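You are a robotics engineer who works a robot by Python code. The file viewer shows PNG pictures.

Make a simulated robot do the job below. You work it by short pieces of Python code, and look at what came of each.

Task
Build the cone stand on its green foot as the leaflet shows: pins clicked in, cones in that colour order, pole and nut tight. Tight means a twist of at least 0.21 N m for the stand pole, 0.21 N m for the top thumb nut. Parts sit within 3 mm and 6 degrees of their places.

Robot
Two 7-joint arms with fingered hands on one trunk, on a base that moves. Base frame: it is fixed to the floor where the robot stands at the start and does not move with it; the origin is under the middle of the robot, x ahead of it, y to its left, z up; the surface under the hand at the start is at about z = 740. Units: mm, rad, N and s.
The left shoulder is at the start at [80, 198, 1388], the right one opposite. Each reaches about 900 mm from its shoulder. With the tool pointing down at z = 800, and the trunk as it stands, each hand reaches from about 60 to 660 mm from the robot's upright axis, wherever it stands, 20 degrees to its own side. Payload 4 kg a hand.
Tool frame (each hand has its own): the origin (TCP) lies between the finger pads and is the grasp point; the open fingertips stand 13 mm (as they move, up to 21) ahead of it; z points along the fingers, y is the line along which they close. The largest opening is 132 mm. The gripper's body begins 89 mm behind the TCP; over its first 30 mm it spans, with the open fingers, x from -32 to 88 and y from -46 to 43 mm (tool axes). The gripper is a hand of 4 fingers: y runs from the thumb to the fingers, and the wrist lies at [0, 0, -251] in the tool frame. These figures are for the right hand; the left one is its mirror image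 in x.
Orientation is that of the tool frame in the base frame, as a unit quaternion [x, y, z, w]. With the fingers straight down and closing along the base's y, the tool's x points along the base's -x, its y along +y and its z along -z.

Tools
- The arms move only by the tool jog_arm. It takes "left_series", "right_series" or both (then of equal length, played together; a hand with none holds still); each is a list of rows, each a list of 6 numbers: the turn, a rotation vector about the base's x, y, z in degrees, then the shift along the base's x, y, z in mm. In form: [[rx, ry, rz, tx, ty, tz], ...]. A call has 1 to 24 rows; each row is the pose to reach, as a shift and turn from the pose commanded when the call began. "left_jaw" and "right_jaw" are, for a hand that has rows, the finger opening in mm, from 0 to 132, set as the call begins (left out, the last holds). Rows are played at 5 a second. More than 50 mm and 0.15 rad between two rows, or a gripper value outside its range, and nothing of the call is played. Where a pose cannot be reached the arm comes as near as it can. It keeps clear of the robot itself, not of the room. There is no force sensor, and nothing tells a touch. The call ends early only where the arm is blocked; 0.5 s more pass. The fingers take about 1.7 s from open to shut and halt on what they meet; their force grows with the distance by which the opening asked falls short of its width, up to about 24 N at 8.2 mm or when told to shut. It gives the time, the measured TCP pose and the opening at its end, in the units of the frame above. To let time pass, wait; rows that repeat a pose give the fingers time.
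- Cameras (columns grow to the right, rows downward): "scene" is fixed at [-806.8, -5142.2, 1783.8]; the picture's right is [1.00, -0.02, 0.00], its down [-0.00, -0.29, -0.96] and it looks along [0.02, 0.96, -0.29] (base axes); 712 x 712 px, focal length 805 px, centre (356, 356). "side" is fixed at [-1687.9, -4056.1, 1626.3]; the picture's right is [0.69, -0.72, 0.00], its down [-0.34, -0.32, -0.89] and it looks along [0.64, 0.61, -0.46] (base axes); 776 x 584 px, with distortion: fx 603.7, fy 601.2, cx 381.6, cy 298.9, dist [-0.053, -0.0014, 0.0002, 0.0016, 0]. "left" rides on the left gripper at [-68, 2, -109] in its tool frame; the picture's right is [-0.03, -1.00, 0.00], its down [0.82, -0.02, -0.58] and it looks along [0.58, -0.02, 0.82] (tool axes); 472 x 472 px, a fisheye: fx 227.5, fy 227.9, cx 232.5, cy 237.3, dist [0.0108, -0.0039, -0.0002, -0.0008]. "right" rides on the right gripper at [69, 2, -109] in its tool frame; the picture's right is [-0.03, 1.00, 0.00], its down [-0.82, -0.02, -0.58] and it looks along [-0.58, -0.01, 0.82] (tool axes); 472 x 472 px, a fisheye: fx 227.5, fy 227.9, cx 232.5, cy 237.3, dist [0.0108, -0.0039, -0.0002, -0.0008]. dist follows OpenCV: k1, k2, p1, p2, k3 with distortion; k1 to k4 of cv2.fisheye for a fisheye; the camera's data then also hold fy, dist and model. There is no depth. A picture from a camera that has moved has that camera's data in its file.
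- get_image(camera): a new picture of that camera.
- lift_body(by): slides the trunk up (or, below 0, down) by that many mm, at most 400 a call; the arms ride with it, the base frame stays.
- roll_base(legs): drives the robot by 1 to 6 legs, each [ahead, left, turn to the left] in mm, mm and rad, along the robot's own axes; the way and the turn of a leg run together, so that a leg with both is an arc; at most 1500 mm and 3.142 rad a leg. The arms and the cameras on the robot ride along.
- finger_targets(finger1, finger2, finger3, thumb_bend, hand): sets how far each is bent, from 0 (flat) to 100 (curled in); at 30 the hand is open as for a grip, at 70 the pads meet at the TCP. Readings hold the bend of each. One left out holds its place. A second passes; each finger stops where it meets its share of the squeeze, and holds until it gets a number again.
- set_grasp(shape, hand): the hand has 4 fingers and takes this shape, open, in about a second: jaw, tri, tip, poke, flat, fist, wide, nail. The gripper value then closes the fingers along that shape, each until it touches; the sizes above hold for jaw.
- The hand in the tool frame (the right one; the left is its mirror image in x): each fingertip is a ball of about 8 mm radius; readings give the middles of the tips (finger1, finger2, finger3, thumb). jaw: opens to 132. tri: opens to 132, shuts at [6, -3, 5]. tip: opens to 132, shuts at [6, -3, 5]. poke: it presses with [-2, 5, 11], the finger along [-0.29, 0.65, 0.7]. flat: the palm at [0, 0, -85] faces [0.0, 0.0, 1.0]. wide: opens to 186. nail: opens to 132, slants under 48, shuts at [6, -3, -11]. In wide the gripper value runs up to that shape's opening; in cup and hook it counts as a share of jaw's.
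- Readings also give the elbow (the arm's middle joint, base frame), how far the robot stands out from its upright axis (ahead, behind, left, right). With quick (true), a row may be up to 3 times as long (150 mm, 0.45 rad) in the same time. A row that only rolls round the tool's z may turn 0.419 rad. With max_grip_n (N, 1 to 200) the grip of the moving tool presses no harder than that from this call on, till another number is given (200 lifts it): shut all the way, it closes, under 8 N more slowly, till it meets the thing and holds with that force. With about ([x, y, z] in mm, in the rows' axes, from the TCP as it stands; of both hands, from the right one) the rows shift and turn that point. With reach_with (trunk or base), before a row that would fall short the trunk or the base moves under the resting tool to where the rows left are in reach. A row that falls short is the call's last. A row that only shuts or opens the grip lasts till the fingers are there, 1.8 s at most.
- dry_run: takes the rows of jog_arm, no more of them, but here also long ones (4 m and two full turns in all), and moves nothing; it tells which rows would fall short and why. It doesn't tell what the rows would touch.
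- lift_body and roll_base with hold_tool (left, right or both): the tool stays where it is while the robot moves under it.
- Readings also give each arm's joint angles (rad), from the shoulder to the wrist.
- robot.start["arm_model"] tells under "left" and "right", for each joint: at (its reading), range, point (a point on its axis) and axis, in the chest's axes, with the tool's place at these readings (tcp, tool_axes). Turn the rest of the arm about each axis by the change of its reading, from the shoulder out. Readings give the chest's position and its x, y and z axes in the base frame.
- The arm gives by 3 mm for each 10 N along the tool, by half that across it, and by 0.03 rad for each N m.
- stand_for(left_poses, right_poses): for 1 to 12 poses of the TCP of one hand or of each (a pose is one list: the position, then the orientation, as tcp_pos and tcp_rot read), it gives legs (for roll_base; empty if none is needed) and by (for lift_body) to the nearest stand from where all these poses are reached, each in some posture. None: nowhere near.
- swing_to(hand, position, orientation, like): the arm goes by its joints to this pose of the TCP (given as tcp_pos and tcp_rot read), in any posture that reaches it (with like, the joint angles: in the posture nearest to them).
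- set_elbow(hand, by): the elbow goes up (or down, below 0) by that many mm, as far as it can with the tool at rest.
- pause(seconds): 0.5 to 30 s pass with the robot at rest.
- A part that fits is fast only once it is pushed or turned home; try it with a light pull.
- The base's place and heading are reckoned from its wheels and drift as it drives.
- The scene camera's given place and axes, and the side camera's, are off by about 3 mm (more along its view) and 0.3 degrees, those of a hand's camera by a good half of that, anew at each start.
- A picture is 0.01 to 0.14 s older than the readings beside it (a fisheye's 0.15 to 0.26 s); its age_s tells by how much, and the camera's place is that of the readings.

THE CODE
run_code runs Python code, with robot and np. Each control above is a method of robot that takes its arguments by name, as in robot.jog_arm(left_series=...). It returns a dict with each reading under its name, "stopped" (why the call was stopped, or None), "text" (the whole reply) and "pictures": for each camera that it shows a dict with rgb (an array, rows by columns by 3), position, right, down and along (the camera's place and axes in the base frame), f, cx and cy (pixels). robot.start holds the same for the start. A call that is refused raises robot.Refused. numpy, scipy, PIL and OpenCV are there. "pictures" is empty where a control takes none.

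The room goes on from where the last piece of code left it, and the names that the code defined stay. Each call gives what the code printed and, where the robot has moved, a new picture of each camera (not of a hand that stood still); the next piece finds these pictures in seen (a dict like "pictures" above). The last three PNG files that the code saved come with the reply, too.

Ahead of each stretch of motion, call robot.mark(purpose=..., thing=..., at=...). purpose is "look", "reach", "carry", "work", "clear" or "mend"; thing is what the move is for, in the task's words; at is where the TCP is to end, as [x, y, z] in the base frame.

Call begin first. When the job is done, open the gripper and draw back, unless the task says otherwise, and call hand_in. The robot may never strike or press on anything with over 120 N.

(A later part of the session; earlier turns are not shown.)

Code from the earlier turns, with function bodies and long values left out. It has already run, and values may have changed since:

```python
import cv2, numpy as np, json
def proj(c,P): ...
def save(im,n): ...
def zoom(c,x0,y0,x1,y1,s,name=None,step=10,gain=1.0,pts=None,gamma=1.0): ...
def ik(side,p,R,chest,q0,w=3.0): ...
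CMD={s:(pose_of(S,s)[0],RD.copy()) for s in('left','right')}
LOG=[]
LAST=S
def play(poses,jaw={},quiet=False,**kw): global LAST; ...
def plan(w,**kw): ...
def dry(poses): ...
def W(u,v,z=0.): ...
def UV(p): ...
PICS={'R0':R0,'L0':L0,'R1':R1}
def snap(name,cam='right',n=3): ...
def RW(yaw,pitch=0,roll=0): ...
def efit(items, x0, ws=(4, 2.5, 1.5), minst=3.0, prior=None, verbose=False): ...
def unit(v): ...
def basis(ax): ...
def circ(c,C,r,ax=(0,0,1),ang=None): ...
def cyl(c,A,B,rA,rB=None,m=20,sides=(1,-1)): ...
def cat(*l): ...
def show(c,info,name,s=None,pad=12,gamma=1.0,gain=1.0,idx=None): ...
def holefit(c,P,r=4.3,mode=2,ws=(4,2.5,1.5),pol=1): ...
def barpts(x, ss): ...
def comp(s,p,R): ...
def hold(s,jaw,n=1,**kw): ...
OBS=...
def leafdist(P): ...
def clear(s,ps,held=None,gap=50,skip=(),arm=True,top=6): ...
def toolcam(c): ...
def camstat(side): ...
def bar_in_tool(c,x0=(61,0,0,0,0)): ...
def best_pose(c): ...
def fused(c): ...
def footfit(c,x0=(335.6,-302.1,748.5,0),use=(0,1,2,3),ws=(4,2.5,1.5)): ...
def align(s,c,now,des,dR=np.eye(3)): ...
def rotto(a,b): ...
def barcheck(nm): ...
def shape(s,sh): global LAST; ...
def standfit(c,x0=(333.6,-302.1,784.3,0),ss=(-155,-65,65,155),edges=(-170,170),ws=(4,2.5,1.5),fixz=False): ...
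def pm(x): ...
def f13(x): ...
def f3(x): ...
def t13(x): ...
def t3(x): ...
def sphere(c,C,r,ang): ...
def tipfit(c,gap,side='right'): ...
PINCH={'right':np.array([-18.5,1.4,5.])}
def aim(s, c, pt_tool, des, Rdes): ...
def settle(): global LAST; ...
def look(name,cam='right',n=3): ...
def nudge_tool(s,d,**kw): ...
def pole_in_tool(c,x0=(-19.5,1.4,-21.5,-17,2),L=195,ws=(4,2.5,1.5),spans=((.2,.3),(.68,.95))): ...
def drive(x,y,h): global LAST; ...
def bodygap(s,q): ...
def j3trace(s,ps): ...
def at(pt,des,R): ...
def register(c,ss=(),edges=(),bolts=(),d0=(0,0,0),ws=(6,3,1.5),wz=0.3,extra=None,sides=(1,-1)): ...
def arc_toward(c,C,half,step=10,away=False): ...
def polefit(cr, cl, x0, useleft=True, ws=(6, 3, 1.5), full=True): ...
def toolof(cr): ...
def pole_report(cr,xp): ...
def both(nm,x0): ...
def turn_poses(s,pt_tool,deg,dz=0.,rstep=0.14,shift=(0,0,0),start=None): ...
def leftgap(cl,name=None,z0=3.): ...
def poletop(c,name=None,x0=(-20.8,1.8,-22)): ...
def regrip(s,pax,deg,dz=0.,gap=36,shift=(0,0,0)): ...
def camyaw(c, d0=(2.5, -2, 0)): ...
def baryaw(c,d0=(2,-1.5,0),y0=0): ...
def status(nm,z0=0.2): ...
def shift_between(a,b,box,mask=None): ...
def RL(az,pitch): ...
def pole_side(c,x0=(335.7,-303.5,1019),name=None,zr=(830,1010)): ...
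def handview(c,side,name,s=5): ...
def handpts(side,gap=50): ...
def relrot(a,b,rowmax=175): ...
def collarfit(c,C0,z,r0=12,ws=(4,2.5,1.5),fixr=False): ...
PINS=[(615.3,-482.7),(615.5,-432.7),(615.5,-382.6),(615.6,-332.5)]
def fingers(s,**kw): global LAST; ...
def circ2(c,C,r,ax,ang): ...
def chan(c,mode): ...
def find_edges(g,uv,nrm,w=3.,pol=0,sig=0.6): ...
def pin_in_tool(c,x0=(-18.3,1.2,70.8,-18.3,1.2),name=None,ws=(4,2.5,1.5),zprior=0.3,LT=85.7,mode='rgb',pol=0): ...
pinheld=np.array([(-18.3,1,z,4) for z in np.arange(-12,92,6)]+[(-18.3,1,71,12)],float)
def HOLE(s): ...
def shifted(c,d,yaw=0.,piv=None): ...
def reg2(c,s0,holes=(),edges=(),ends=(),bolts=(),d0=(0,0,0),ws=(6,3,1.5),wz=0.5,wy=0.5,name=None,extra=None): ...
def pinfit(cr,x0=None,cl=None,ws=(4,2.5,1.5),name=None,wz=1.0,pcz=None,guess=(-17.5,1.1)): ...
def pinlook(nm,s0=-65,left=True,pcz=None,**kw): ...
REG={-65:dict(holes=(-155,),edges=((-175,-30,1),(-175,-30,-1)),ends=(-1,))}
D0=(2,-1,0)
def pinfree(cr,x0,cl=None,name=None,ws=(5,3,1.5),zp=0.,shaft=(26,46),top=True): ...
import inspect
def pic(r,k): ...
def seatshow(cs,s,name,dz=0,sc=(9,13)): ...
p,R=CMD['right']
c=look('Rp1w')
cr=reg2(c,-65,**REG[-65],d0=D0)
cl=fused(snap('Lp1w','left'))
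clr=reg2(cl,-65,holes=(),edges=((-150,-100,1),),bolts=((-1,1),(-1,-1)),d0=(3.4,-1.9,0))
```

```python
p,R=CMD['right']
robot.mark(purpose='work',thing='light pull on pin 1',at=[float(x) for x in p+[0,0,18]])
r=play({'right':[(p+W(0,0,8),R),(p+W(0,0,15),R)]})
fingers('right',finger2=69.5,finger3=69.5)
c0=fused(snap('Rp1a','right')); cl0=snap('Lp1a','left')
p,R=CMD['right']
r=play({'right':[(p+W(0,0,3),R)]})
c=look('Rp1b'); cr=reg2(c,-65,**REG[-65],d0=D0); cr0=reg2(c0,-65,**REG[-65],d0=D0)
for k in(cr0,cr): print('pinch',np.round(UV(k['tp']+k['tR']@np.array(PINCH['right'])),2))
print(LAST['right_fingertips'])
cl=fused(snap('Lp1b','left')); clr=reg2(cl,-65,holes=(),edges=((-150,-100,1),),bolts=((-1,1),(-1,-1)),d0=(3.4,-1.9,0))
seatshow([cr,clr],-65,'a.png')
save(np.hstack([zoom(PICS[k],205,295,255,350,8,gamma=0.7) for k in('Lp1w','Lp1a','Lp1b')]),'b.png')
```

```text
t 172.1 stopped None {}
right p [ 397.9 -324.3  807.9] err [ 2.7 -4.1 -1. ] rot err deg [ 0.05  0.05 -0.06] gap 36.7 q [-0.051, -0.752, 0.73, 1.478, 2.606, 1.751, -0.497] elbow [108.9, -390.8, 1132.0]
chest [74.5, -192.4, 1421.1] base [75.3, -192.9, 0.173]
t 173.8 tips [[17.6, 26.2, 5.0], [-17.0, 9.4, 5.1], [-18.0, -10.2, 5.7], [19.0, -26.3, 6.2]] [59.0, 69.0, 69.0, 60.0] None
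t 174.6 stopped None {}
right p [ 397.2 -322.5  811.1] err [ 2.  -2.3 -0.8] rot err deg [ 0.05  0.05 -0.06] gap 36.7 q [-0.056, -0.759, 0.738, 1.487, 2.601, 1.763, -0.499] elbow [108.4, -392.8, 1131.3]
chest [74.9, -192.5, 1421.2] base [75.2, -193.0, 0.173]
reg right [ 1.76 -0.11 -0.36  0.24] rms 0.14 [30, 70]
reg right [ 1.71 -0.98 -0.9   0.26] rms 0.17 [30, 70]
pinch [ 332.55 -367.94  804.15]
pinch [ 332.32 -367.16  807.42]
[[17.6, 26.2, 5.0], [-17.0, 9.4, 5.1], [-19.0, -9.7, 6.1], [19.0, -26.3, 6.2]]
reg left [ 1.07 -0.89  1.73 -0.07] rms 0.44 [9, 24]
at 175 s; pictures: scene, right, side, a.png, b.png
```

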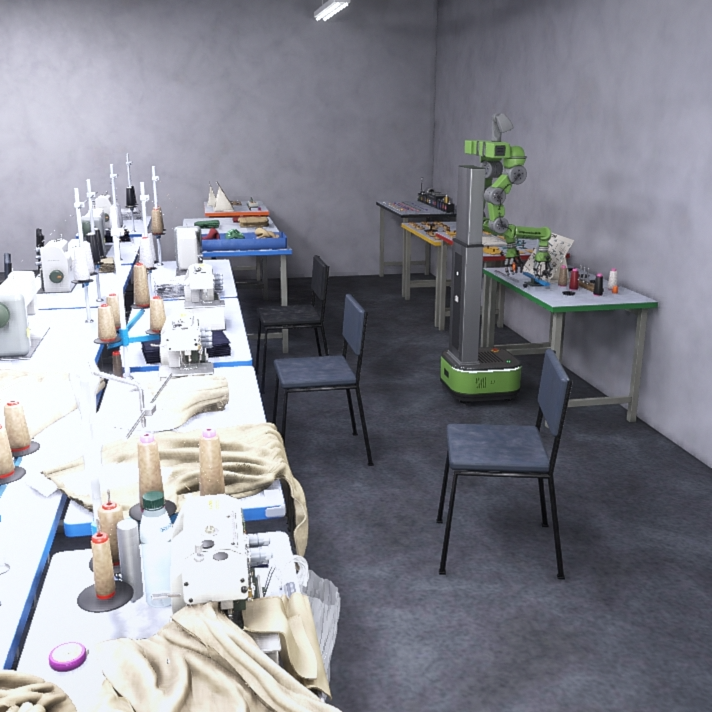

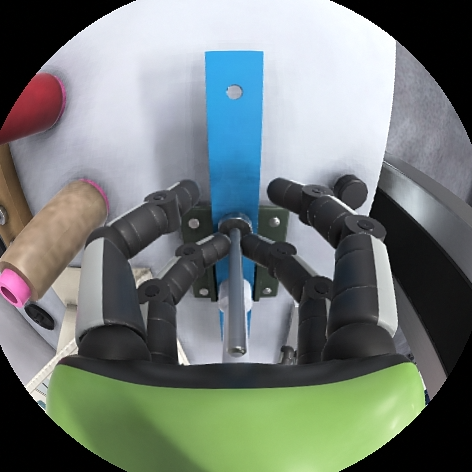

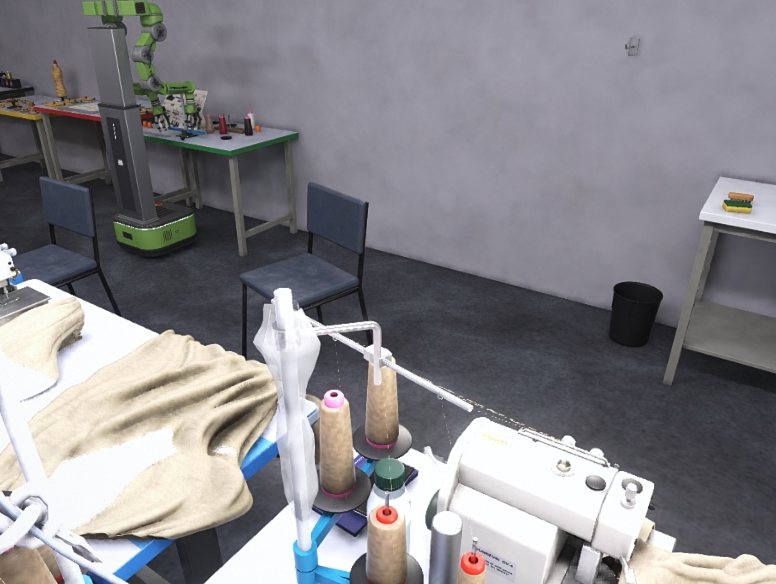

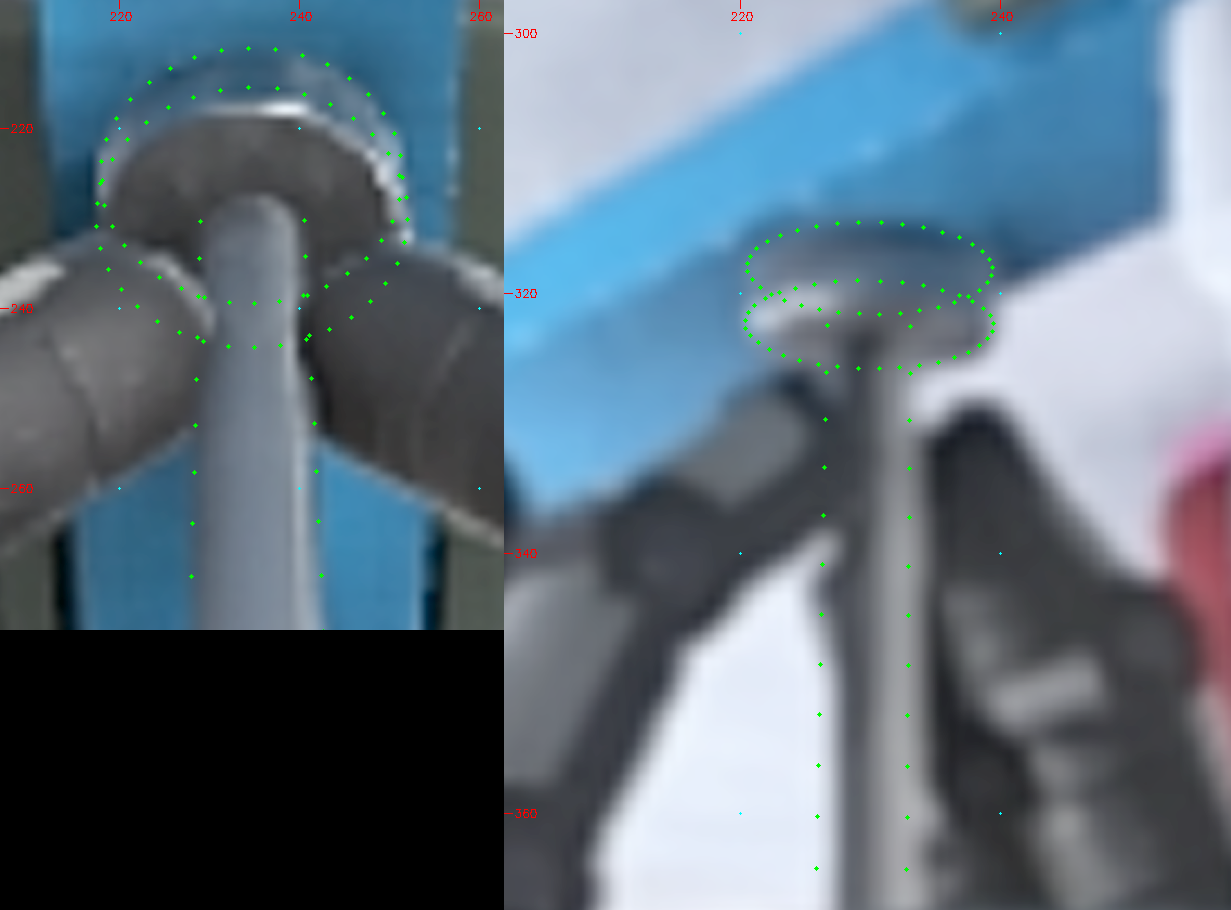

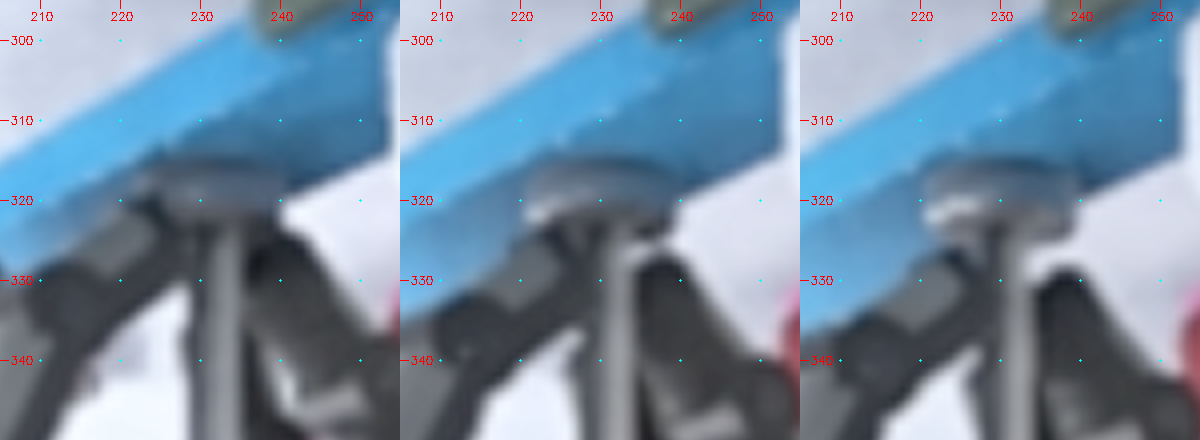

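```python
for r in LOG[-32:]:
    p,R=r['cmd']['right']; x=UV(R[:,0])
    print(r['time'],np.round(UV(p),1),'yaw',round(np.degrees(np.arctan2(-x[1],-x[0])),1),r['right_shape'],r['right_bend'],r['right_fingertips'][1][1],r['right_fingertips'][2][1])
print(list(PICS.keys())[-30:])
print(PINS)
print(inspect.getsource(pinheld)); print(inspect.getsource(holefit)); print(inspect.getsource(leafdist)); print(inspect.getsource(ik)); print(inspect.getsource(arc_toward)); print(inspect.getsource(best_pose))
```

```text
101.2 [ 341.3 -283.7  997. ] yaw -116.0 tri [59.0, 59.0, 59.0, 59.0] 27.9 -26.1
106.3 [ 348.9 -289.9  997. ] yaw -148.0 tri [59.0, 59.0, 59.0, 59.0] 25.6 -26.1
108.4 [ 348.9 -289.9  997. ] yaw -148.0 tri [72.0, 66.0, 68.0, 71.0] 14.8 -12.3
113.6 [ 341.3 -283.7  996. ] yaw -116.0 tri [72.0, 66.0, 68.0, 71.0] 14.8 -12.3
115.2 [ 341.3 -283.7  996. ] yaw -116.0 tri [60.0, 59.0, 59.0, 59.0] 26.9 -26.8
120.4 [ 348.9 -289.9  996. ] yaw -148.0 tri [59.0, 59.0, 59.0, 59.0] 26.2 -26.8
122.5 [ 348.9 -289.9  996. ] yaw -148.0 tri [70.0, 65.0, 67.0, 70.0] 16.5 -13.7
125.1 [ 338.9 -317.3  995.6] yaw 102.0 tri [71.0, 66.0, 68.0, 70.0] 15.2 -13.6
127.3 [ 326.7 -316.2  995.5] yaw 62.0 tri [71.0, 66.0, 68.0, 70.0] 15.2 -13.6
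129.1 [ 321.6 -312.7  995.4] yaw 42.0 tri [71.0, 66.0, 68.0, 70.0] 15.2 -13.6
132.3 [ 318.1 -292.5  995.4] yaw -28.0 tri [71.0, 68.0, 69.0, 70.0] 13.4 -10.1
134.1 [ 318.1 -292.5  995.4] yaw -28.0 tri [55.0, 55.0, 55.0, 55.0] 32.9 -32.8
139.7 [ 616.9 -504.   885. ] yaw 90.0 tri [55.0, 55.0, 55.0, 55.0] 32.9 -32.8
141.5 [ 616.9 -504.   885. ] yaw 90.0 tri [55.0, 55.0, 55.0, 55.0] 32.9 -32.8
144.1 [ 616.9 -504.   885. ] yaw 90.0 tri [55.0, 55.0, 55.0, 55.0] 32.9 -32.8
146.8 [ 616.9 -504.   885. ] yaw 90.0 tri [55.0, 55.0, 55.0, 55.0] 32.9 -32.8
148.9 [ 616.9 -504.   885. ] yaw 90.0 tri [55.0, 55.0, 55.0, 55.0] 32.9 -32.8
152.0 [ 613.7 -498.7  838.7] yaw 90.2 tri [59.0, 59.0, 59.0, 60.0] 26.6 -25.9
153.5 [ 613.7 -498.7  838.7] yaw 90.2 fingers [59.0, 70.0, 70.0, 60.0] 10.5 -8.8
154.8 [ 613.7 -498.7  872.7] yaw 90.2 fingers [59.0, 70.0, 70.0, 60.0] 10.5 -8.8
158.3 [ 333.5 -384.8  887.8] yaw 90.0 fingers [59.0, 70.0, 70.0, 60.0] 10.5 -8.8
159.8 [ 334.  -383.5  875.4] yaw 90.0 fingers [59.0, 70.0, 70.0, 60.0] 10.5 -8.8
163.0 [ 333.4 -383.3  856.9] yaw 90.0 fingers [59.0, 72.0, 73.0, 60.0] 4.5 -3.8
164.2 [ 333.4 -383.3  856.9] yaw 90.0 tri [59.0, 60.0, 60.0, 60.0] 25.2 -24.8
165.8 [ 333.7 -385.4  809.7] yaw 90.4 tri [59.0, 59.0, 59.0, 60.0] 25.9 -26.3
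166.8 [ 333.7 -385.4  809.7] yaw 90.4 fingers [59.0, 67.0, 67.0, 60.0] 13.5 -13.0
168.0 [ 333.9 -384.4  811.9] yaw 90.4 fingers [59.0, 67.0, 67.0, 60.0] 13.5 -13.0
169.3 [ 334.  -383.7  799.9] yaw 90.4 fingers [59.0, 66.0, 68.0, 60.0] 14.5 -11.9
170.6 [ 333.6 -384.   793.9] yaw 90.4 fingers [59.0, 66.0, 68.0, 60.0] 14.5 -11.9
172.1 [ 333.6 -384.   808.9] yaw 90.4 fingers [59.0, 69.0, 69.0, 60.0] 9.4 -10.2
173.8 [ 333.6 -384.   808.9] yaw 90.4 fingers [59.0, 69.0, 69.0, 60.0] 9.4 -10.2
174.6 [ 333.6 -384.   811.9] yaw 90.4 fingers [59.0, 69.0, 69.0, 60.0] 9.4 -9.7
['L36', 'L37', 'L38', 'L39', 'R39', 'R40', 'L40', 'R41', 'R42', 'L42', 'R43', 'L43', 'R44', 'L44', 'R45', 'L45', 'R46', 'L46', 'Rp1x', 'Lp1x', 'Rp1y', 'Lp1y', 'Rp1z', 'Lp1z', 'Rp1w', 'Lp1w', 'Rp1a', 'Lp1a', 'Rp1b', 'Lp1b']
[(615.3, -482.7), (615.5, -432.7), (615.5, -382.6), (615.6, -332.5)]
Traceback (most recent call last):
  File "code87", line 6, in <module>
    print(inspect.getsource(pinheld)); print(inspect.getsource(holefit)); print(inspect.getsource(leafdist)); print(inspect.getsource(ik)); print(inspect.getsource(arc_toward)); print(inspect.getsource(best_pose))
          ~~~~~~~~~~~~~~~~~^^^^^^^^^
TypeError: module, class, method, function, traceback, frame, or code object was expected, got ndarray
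at 175 s; pictures: none, as the robot has not moved
```

```python
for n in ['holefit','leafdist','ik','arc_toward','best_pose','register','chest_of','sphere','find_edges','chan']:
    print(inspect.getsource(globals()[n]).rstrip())
ims=[zoom(PICS[k],205,295,255,350,7,gamma=0.7) for k in('L42','L43','L44')]
save(np.hstack(ims),'a.png')
save(np.hstack([zoom(PICS['R42'],205,130,265,270,6,gamma=0.8),zoom(PICS['R43'],205,130,265,270,6,gamma=0.8),zoom(PICS['Rp1b'],215,72,255,112,12,gamma=0.8)[:,:,:].repeat(1,0).take(np.minimum(np.arange(840),479),0)]),'b.png')
save(cv2.resize(PICS['R40']['rgb'],None,fx=2,fy=2,interpolation=cv2.INTER_CUBIC),'c.png')
```

```text
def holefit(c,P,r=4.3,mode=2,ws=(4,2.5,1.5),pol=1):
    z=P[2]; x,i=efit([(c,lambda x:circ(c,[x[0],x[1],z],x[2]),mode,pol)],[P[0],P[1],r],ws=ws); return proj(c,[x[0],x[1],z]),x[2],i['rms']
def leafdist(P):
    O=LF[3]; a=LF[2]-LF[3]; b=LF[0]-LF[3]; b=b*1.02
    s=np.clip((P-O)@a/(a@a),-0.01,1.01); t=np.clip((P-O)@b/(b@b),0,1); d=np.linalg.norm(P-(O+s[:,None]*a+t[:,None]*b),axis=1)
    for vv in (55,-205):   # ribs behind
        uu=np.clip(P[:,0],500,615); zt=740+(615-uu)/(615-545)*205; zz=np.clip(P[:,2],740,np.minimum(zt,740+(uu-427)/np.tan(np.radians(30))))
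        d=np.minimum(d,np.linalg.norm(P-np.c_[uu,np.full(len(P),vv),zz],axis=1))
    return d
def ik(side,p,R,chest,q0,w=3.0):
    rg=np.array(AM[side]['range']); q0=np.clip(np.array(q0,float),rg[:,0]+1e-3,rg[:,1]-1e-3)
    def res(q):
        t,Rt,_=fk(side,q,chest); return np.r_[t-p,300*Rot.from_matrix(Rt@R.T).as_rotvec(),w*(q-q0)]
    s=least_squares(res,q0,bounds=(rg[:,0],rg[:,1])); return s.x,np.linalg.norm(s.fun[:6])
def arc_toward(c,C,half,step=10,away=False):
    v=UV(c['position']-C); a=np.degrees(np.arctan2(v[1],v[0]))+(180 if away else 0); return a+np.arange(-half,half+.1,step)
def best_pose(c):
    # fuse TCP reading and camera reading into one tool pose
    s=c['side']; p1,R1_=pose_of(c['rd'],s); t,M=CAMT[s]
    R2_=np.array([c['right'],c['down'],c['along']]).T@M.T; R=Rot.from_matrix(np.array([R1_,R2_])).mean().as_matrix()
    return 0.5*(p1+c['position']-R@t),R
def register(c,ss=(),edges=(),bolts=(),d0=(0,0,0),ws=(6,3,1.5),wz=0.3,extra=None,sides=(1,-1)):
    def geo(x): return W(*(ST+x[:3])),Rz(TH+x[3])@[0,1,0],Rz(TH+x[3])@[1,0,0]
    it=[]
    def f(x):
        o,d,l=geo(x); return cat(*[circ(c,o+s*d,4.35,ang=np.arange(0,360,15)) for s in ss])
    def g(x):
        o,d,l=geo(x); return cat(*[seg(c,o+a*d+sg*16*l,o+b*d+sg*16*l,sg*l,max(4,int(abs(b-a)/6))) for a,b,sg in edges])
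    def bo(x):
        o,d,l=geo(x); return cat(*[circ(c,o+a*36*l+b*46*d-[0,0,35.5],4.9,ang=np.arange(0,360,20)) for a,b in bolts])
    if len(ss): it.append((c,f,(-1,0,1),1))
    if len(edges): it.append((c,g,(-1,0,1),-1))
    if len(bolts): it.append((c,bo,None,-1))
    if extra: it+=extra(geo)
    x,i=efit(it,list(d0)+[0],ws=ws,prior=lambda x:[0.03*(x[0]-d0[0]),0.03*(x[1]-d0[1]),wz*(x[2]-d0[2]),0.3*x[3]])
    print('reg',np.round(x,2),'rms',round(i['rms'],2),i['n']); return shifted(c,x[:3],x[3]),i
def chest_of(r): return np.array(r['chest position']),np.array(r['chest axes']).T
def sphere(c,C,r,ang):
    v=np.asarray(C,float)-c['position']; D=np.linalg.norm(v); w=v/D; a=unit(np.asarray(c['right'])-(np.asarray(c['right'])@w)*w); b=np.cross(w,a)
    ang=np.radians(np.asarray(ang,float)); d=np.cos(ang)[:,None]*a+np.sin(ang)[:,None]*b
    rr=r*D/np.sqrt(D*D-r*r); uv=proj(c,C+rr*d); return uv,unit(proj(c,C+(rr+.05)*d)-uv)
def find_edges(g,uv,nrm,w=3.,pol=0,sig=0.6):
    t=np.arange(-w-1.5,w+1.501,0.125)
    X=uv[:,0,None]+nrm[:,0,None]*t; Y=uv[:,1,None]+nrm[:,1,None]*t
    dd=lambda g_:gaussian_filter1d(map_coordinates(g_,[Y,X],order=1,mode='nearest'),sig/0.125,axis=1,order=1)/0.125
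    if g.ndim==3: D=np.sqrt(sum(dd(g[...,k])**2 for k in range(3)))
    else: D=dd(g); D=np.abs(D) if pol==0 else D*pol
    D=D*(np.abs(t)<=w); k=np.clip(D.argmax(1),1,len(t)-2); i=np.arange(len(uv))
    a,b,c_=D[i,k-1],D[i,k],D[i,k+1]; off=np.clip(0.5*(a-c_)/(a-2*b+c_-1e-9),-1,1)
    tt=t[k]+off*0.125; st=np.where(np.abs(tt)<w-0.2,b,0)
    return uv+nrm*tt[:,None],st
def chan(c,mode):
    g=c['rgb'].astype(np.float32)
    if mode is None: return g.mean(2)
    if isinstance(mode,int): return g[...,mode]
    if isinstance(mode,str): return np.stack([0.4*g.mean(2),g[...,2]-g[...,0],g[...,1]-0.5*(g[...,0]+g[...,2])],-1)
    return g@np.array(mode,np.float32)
at 175 s; pictures: a.png, b.png, c.png
```

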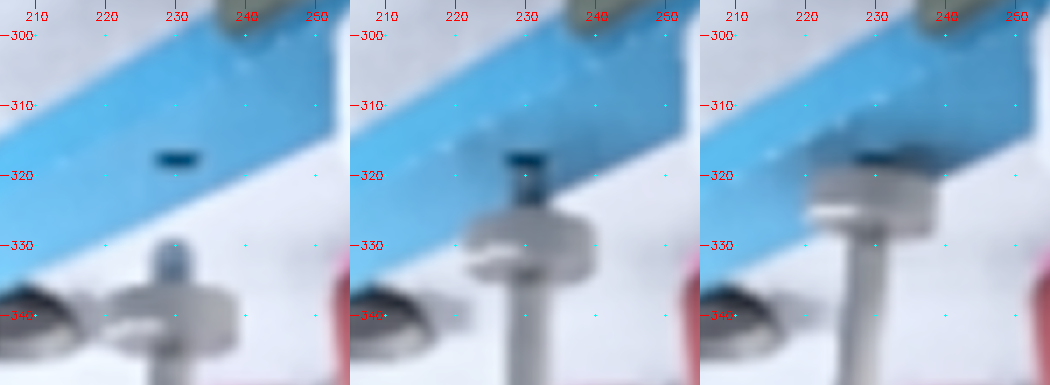

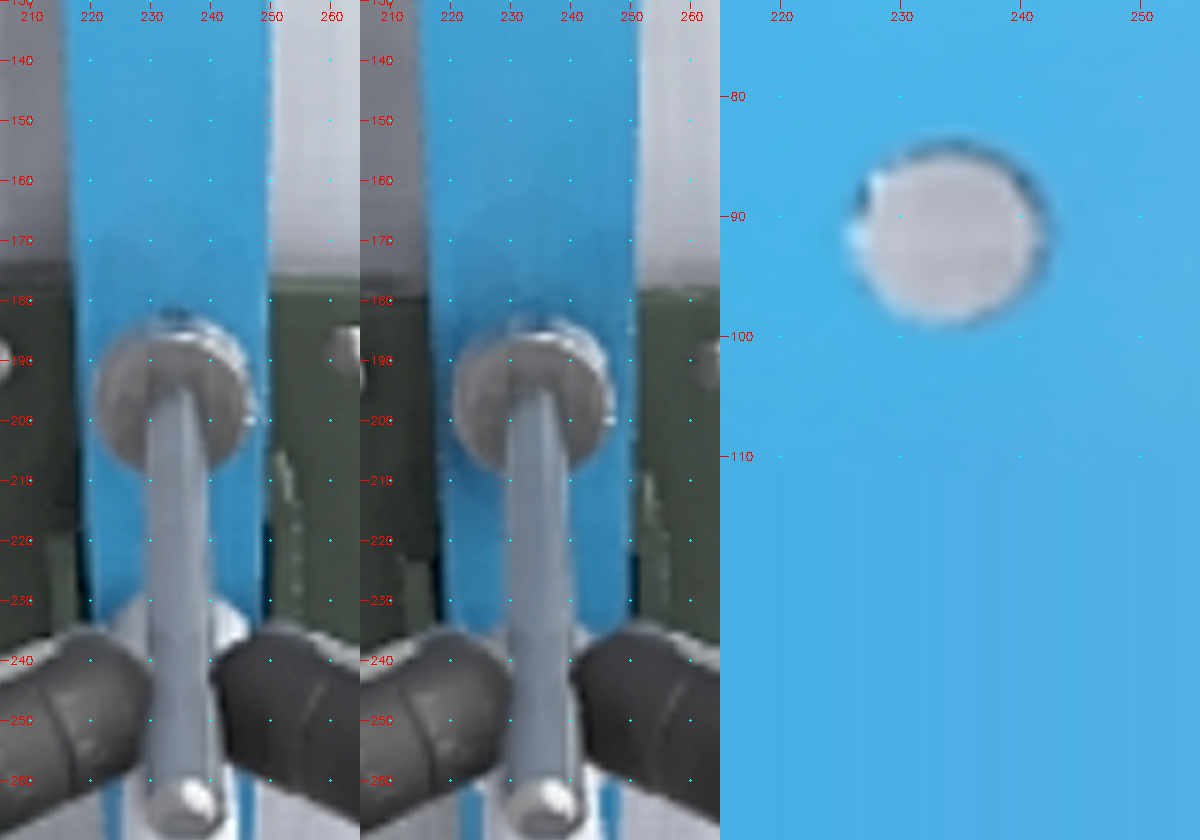

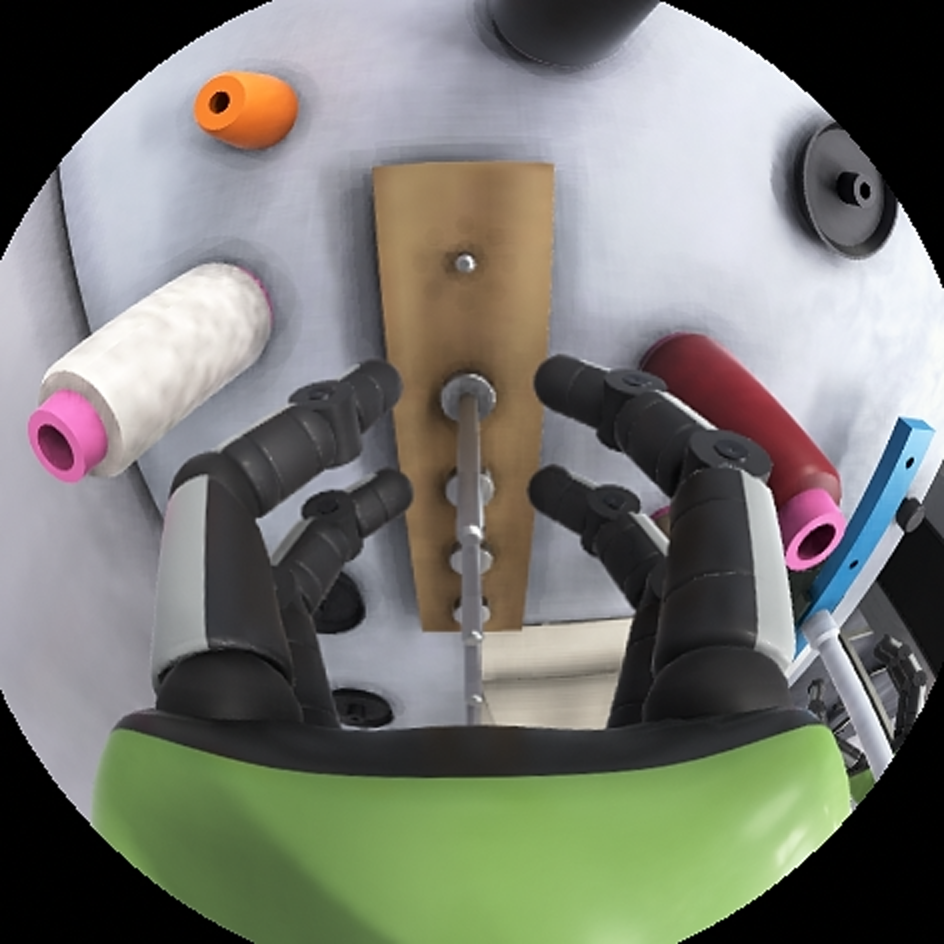

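```python
OBS['p-65']=(334.3,-367.6,784,877,5)
PR=np.array(PINCH['right'])
R90=RW(90)
def pinpose(k,z,off=(-3.0,2.5,0.6),R=R90):
    p,R=at(PR,W(*PINS[k],z),R); return p+W(*off),R
p,R=CMD['right']
wr=[(p+[0,0,95],R),(pinpose(1,905)[0]+W(-40,0,0),R90),pinpose(1,870),pinpose(1,786)]
for lt in([226,-20,815],[240,0,820],[250,20,830]):
    wl=[(W(*lt),RL(-56,12))]
    ps=plan({'right':wr,'left':wl})
    j3trace('left',ps['left']); clear('left',ps['left'],gap=70)
clear('right',ps['right'],gap=36,top=8); j3trace('right',ps['right']); print(dry(ps))
```

```text
left body gap [113, 111, 109, 106, 101, 95, 87, 74, 56, 36, 7, -45, -67]
rows 13 clear: [('hand/table', 51, 0), ('hand/footblock', 83, 0), ('hand/pole', 103, 0), ('hand/nut', 123, 0), ('arm/pole', 148, 0), ('hand/hL1', 152, 12)]
qmin [-1.1  -0.87 -0.21  1.86  2.67  1.39 -0.26  0.  ] qmax [ 0.33 -0.63  0.25  2.26  2.86  1.61  1.26  5.86] end [ 0.33 -0.66 -0.21  2.26  2.86  1.61 -0.26  3.18]
left body gap [112, 111, 107, 103, 96, 88, 75, 56, 33, 4, -44, -63, -58]
rows 13 clear: [('hand/table', 52, 0), ('hand/footblock', 83, 0), ('hand/pole', 103, 0), ('hand/nut', 123, 0), ('hand/hL1', 132, 12), ('arm/pole', 148, 0)]
qmin [-1.09 -0.85 -0.2   1.86  2.67  1.42 -0.43  0.01] qmax [ 0.48 -0.61  0.25  2.26  2.86  1.7   1.25  2.33] end [ 0.48 -0.61 -0.2   2.25  2.83  1.7  -0.43  0.02]
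left body gap [112, 110, 106, 100, 92, 79, 61, 37, 7, -36, -57, -51, -48]
rows 13 clear: [('hand/table', 52, 0), ('hand/footblock', 83, 0), ('hand/pole', 103, 0), ('hand/hL1', 116, 12), ('hand/nut', 124, 0), ('arm/pole', 148, 0)]
qmin [-1.09 -0.86  0.06  1.86  2.68  1.44 -0.57  0.01] qmax [ 0.59 -0.63  0.25  2.14  2.86  1.8   1.25  0.22] end [ 0.59 -0.72  0.12  2.1   2.79  1.8  -0.57  0.01]
rows 13 clear: [('hand/red', 6, 12), ('hand/pin2', 8, 10), ('hand/p-65', 9, 2), ('hand/pole', 20, 0), ('hand/tan', 28, 5), ('hand/pin3', 38, 10), ('hand/table', 39, 12), ('hand/footblock', 40, 0)]
qmin [-0.07 -0.89  0.22  0.51  2.39  1.48 -0.82  0.01] qmax [ 0.1   0.51  1.01  1.6   2.71  2.17 -0.52  0.04] end [ 0.1   0.51  0.22  0.51  2.71  1.48 -0.53  0.03]
right body gap [21, 20, 17, 10, 5, 20, 45, 73, 104, 134, 155, 172, 182]
left hand would fall short: row 10, 11, 12, 13 (row 10: the arm would meet the robot's body; short by 6.0 mm and 0.0 rad; no clear posture reaches the last pose from here; it does with the base 100.0 mm ahead and 0.0 to the left; it does with the tool turned by [0.192, 0.175, 0.0] rad about the base axes; with reach_with the robot looks for a place from which the rows are in reach)
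left fingertips at the last pose, as now bent (base frame): [[206.0, 42.0, 819.0], [229.0, 16.0, 827.0], [291.0, 76.0, 826.0], [267.0, 102.0, 819.0]]
right fingertips at the last pose, as now bent (base frame): [[663.0, -360.0, 787.0], [672.0, -321.0, 787.0], [692.0, -318.0, 786.0], [714.0, -352.0, 786.0]]
at 175 s; pictures: scene, side
```

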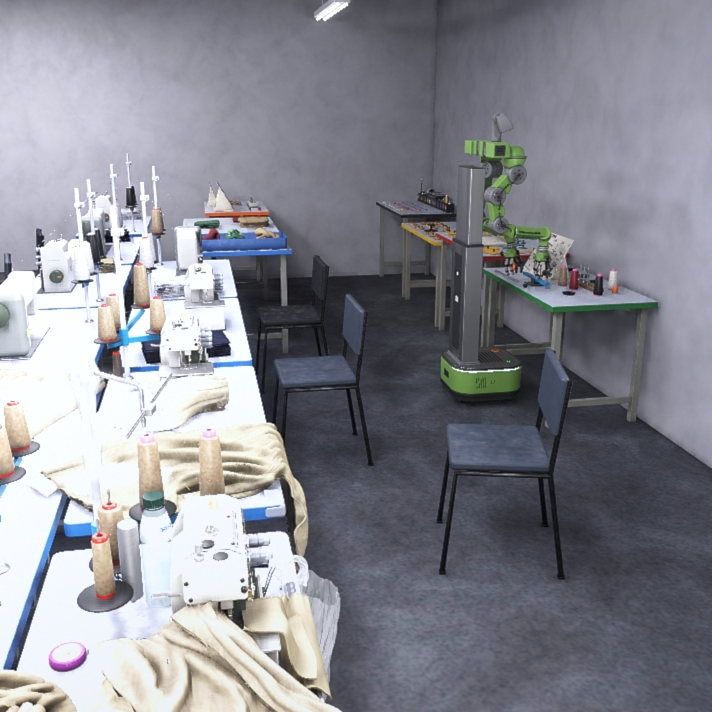

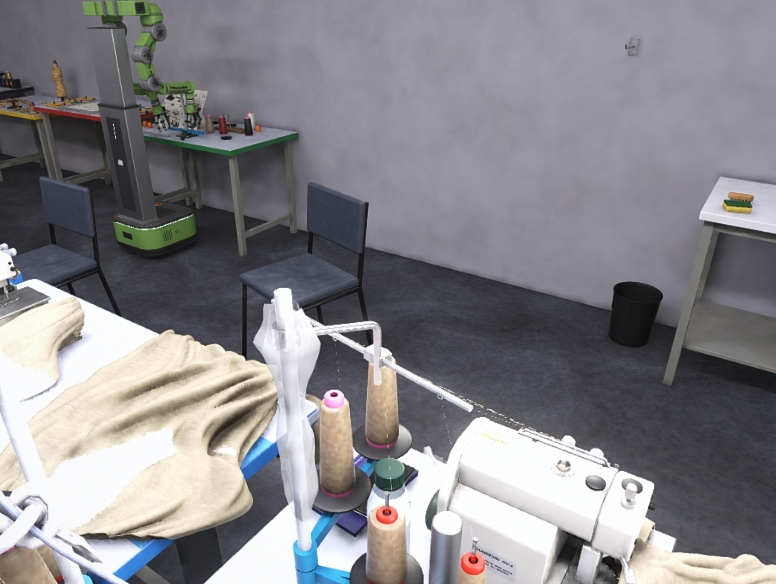

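```python
for lt in([[320,-90,860],[390,40,920]],[[330,-90,870],[410,30,930]],[[330,-90,870],[410,-10,930]]):
    wl=[(W(*lt[0]),RL(-70,10)),(W(*lt[1]),RL(-90,8))]
    ps=plan({'right':wr,'left':wl})
    j3trace('left',ps['left']); clear('left',ps['left'],gap=70)
    print(dry(ps)[:300])
```

```text
left body gap [110, 102, 93, 81, 66, 50, 35, 19, 4, 2, 7, 14, 15]
rows 13 clear: [('hand/table', 53, 0), ('hand/leaf', 73, 12), ('hand/footblock', 82, 0), ('hand/pole', 102, 0), ('hand/nut', 124, 0), ('arm/pole', 143, 0)]
qmin [-1.04 -0.7   0.27  1.62  2.38  1.54 -1.15  0.01] qmax [ 0.29 -0.58  0.79  1.93  2.73  2.39  1.17  0.03] end [ 0.29 -0.58  0.79  1.62  2.38  2.39 -1.15  0.01]
every row is in reach
left fingertips at the last pose, as now bent (base frame): [[337.0, 113.0, 910.0], [343.0, 78.0, 915.0], [427.0, 93.0, 914.0], [421.0, 128.0, 910.0]]
right fingertips at the last pose, as now bent (base frame): [[663.0, -360.0, 787.0], [672.0, -321.0, 787.0], [692.0, -318.0, 7
left body gap [109, 102, 93, 81, 67, 52, 37, 22, 9, 3, 11, 18, 22]
rows 13 clear: [('hand/table', 53, 0), ('hand/leaf', 61, 12), ('hand/footblock', 82, 0), ('hand/pole', 102, 0), ('hand/nut', 124, 0), ('arm/pole', 142, 0)]
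qmin [-1.04 -0.7   0.27  1.57  2.36  1.54 -1.12  0.01] qmax [ 0.24 -0.53  0.82  1.93  2.72  2.42  1.16  0.03] end [ 0.24 -0.53  0.82  1.57  2.36  2.42 -1.12  0.01]
every row is in reach
left fingertips at the last pose, as now bent (base frame): [[359.0, 107.0, 920.0], [364.0, 72.0, 925.0], [449.0, 87.0, 924.0], [443.0, 122.0, 920.0]]
right fingertips at the last pose, as now bent (base frame): [[663.0, -360.0, 787.0], [672.0, -321.0, 787.0], [692.0, -318.0, 7
left body gap [110, 103, 96, 85, 73, 60, 45, 33, 23, 13, 6, 11, 15]
rows 13 clear: [('hand/table', 53, 0), ('hand/leaf', 61, 12), ('hand/footblock', 82, 0), ('hand/pole', 102, 0), ('hand/nut', 123, 0), ('arm/pole', 142, 0)]
qmin [-1.05 -0.7   0.27  1.61  2.38  1.54 -0.97  0.01] qmax [ 0.1  -0.54  0.79  1.93  2.72  2.4   1.17  0.03] end [ 0.1  -0.54  0.79  1.61  2.38  2.4  -0.97  0.01]
every row is in reach
left fingertips at the last pose, as now bent (base frame): [[366.0, 68.0, 920.0], [371.0, 32.0, 925.0], [456.0, 47.0, 924.0], [449.0, 82.0, 920.0]]
right fingertips at the last pose, as now bent (base frame): [[663.0, -360.0, 787.0], [672.0, -321.0, 787.0], [692.0, -318.0, 786
at 175 s; pictures: scene, side
```

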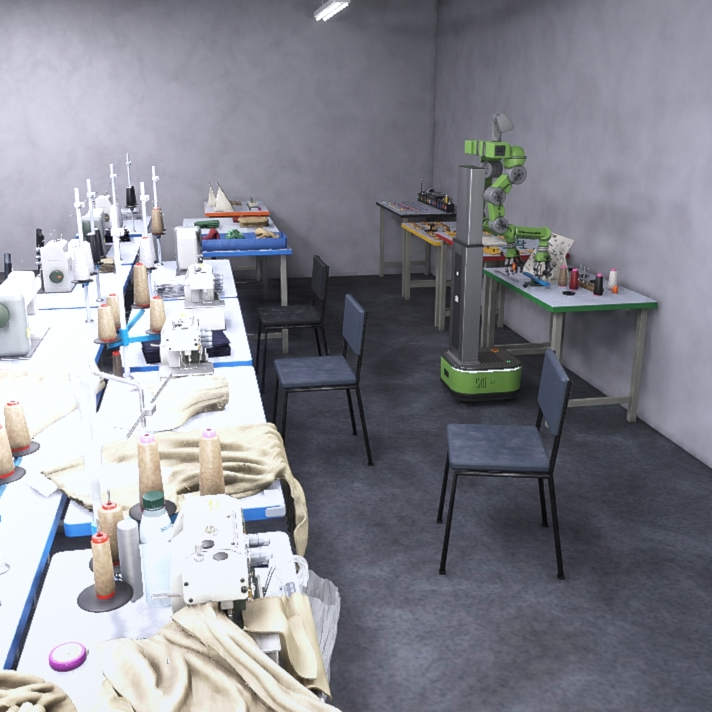

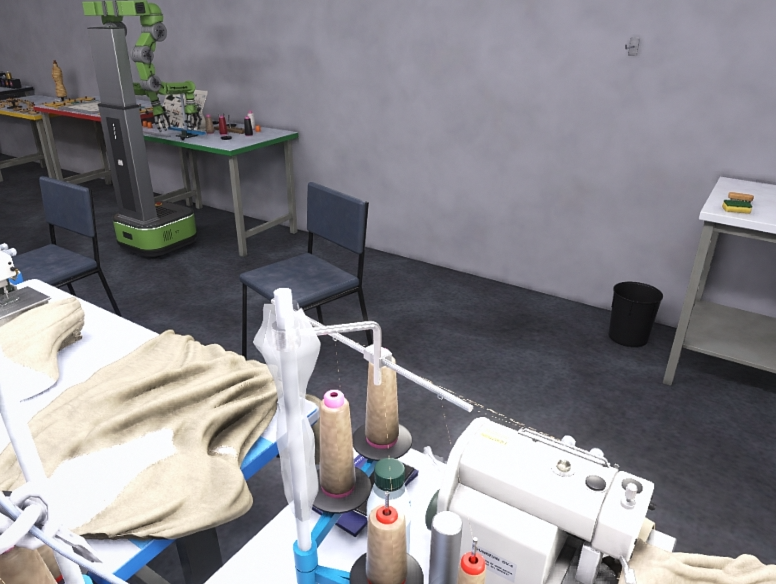

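```python
wl=[(W(375,-110,880),RL(-70,10)),(W(420,20,930),RL(-90,8))]
wr=[(p+[0,0,97],R),(pinpose(1,905)[0]+W(-45,0,0),R90),pinpose(1,868),pinpose(1,785)]
ps=plan({'right':wr,'left':wl},step=38)
g=j3trace('left',ps['left']); clear('left',ps['left'],gap=70); g2=j3trace('right',ps['right']); clear('right',ps['right'],gap=36)
t=dry(ps); print(t[:100])
if t.startswith('every') and min(g,g2)>3:
    robot.mark(purpose='reach',thing='pin 2 in the rack',at=[float(x) for x in wr[-1][0]])
    r=play(ps,jaw={'right':36})
    c=look('Rp2a'); print(np.round(UV(c['tp']+c['tR']@PR),2))
    save(cv2.resize(c['rgb'],None,fx=2,fy=2,interpolation=cv2.INTER_CUBIC),'a.png')
```

```text
left body gap [109, 102, 95, 86, 75, 65, 55, 44, 31, 19, 12, 16, 21, 23]
rows 14 clear: [('hand/leaf', 52, 13), ('hand/table', 53, 0), ('hand/footblock', 81, 0), ('hand/pole', 100, 2), ('hand/nut', 123, 0), ('arm/pole', 138, 1)]
qmin [-1.04 -0.64  0.27  1.55  2.36  1.55 -1.07  0.01] qmax [ 0.2  -0.5   0.82  1.89  2.7   2.42  1.17  0.03] end [ 0.2  -0.5   0.82  1.55  2.36  2.42 -1.07  0.01]
right body gap [21, 20, 19, 12, 7, 9, 31, 55, 82, 111, 139, 157, 173, 183]
rows 14 clear: [('hand/red', 6, 13), ('hand/pin2', 7, 11), ('hand/p-65', 12, 2), ('hand/pole', 20, 0), ('hand/tan', 29, 5), ('hand/table', 38, 13)]
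qmin [-0.07 -0.91  0.22  0.51  2.38  1.47 -0.83  0.01] qmax [ 0.1   0.52  1.02  1.63  2.72  2.17 -0.51  0.04] end [ 0.1   0.52  0.22  0.51  2.72  1.47 -0.52  0.03]
every row is in reach
left fingertips at the last pose, as now bent (base frame): [[370.0, 99.0, 920
t 178.4 stopped None {}
right p [ 685.7 -337.7  791.8] err [ 3.2 -2.4  1.2] rot err deg [-0.09  0.07 -0.27] gap 34.7 q [0.105, 0.49, 0.255, 0.513, 2.709, 1.496, -0.538] elbow [406.1, -357.2, 1168.2]
left p [415.6  89.2 927.6] err [ 5.5 -3.4 -2.4] rot err deg [-0.06 -0.04  0.01] gap 69.3 q [0.182, -0.468, 0.754, 1.599, 2.344, 2.447, -1.077] elbow [122.2, 20.3, 1115.8]
chest [75.6, -191.4, 1418.8] base [75.2, -193.0, 0.173]
[ 616.3  -433.13  786.32]
at 179 s; pictures: scene, right, left, side, a.png
```

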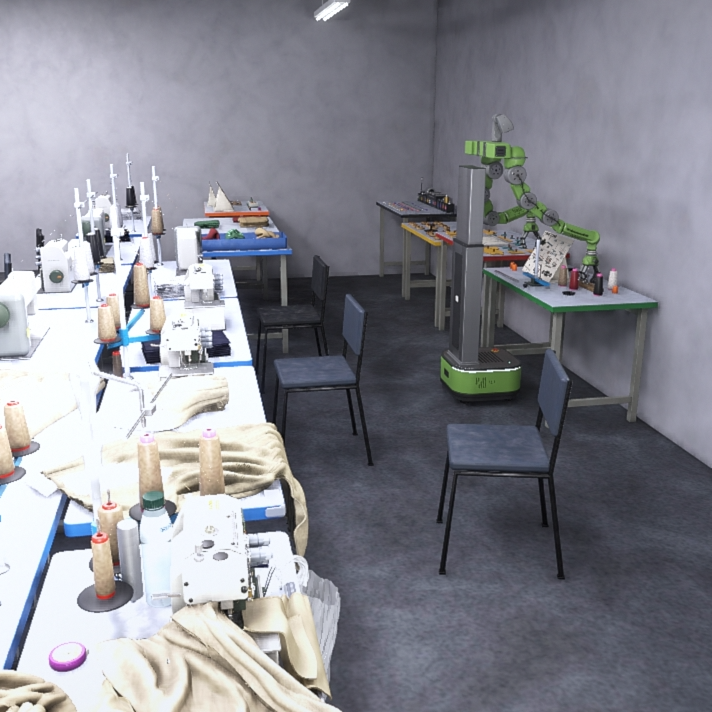

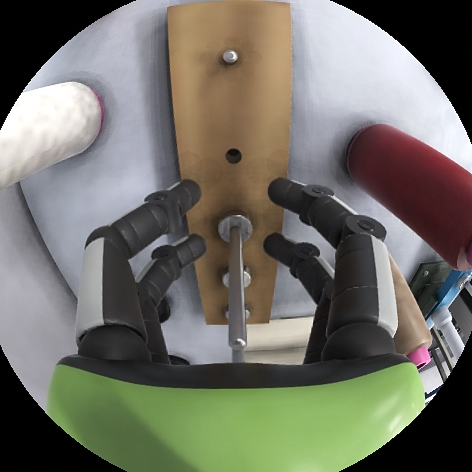

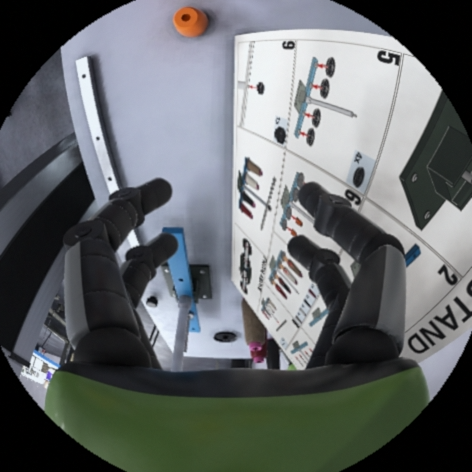

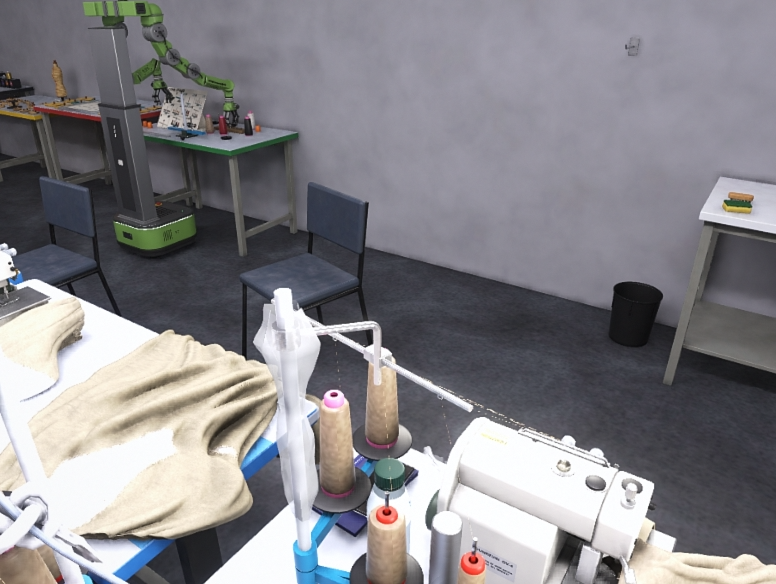

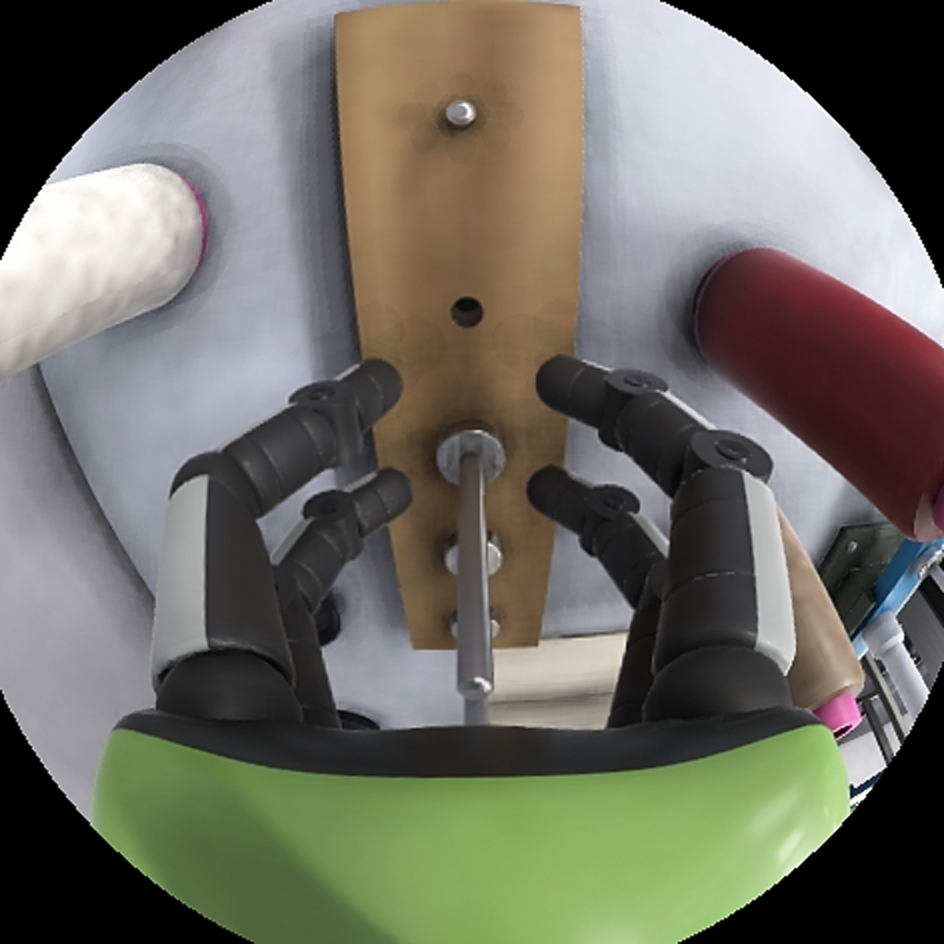

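```python
def pin_items(c,geo,L=89,far=True,shaft=(28,70),near=np.r_[-75:76:7.5]):
    it=[(c,lambda x:circ2(c,geo(x)[0]-3*geo(x)[1],12,geo(x)[1],near),'rgb',0),
        (c,lambda x:cyl(c,geo(x)[0]+shaft[0]*geo(x)[1],geo(x)[0]+shaft[1]*geo(x)[1],4,m=14),'rgb',0),
        (c,lambda x:circ2(c,geo(x)[0]+(L if np.isscalar(L) else L(x))*geo(x)[1],3.6,geo(x)[1],np.arange(120,241,10)),'rgb',0)]
    if far: it.append((c,lambda x:circ2(c,geo(x)[0]+2.5*geo(x)[1],12,geo(x)[1],np.r_[100:150:8,212:261:8]),'rgb',0))
    return it
# calibrate on seated pin 1
cb=reg2(fused(PICS['Rp1b']),-65,**REG[-65],d0=D0)
H=HOLE(-65)
def geo1(x): return H+W(x[0],x[1],3),unit(W(x[2],0,89))
it=pin_items(cb,geo1,far=False); it[2]=(cb,lambda x:circ2(cb,geo1(x)[0]+x[3]*geo1(x)[1],3.6,geo1(x)[1],np.arange(120,241,10)),'rgb',0)
x,i=efit(it,[0,0,0,89],ws=(4,2.5,1.5),minst=1.5); print(np.round(x,2),i['rms'],i['n']); a=show(cb,i,None,s=6)
LP=x[3]
def geo2(x): return W(x[0],x[1],x[2]),unit(W(x[3],x[4],89))
x,i=efit(pin_items(c,geo2,L=LP),[*PINS[1],763.6,0,0],ws=(4,2.5,1.5),minst=1.5,prior=lambda x:[1.0*(x[2]-763.6)]); print(np.round(x,2),i['rms'],i['n']); b=show(c,i,None,s=6)
Hh=max(a.shape[0],b.shape[0]); save(np.hstack([np.pad(m,((0,Hh-m.shape[0]),(0,0),(0,0))) for m in (a,b)]),'a.png')
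A,d=geo2(x); print('in tool',np.round(c['tR'].T@(A+16*d-c['tp']),2))
```

```text
reg right [ 1.76 -0.11 -0.36  0.24] rms 0.14 [30, 70]
[ 1.700e-01  1.000e-02 -4.200e-01  8.781e+01] 0.2256594805697949 [21, 26, 6]
[ 6.1625e+02 -4.2768e+02  7.5930e+02  1.1000e-01  7.2000e-01] 0.7879980014768535 [15, 26, 8, 14]
in tool [-24.09   1.44  16.02]
at 179 s; pictures: a.png
```

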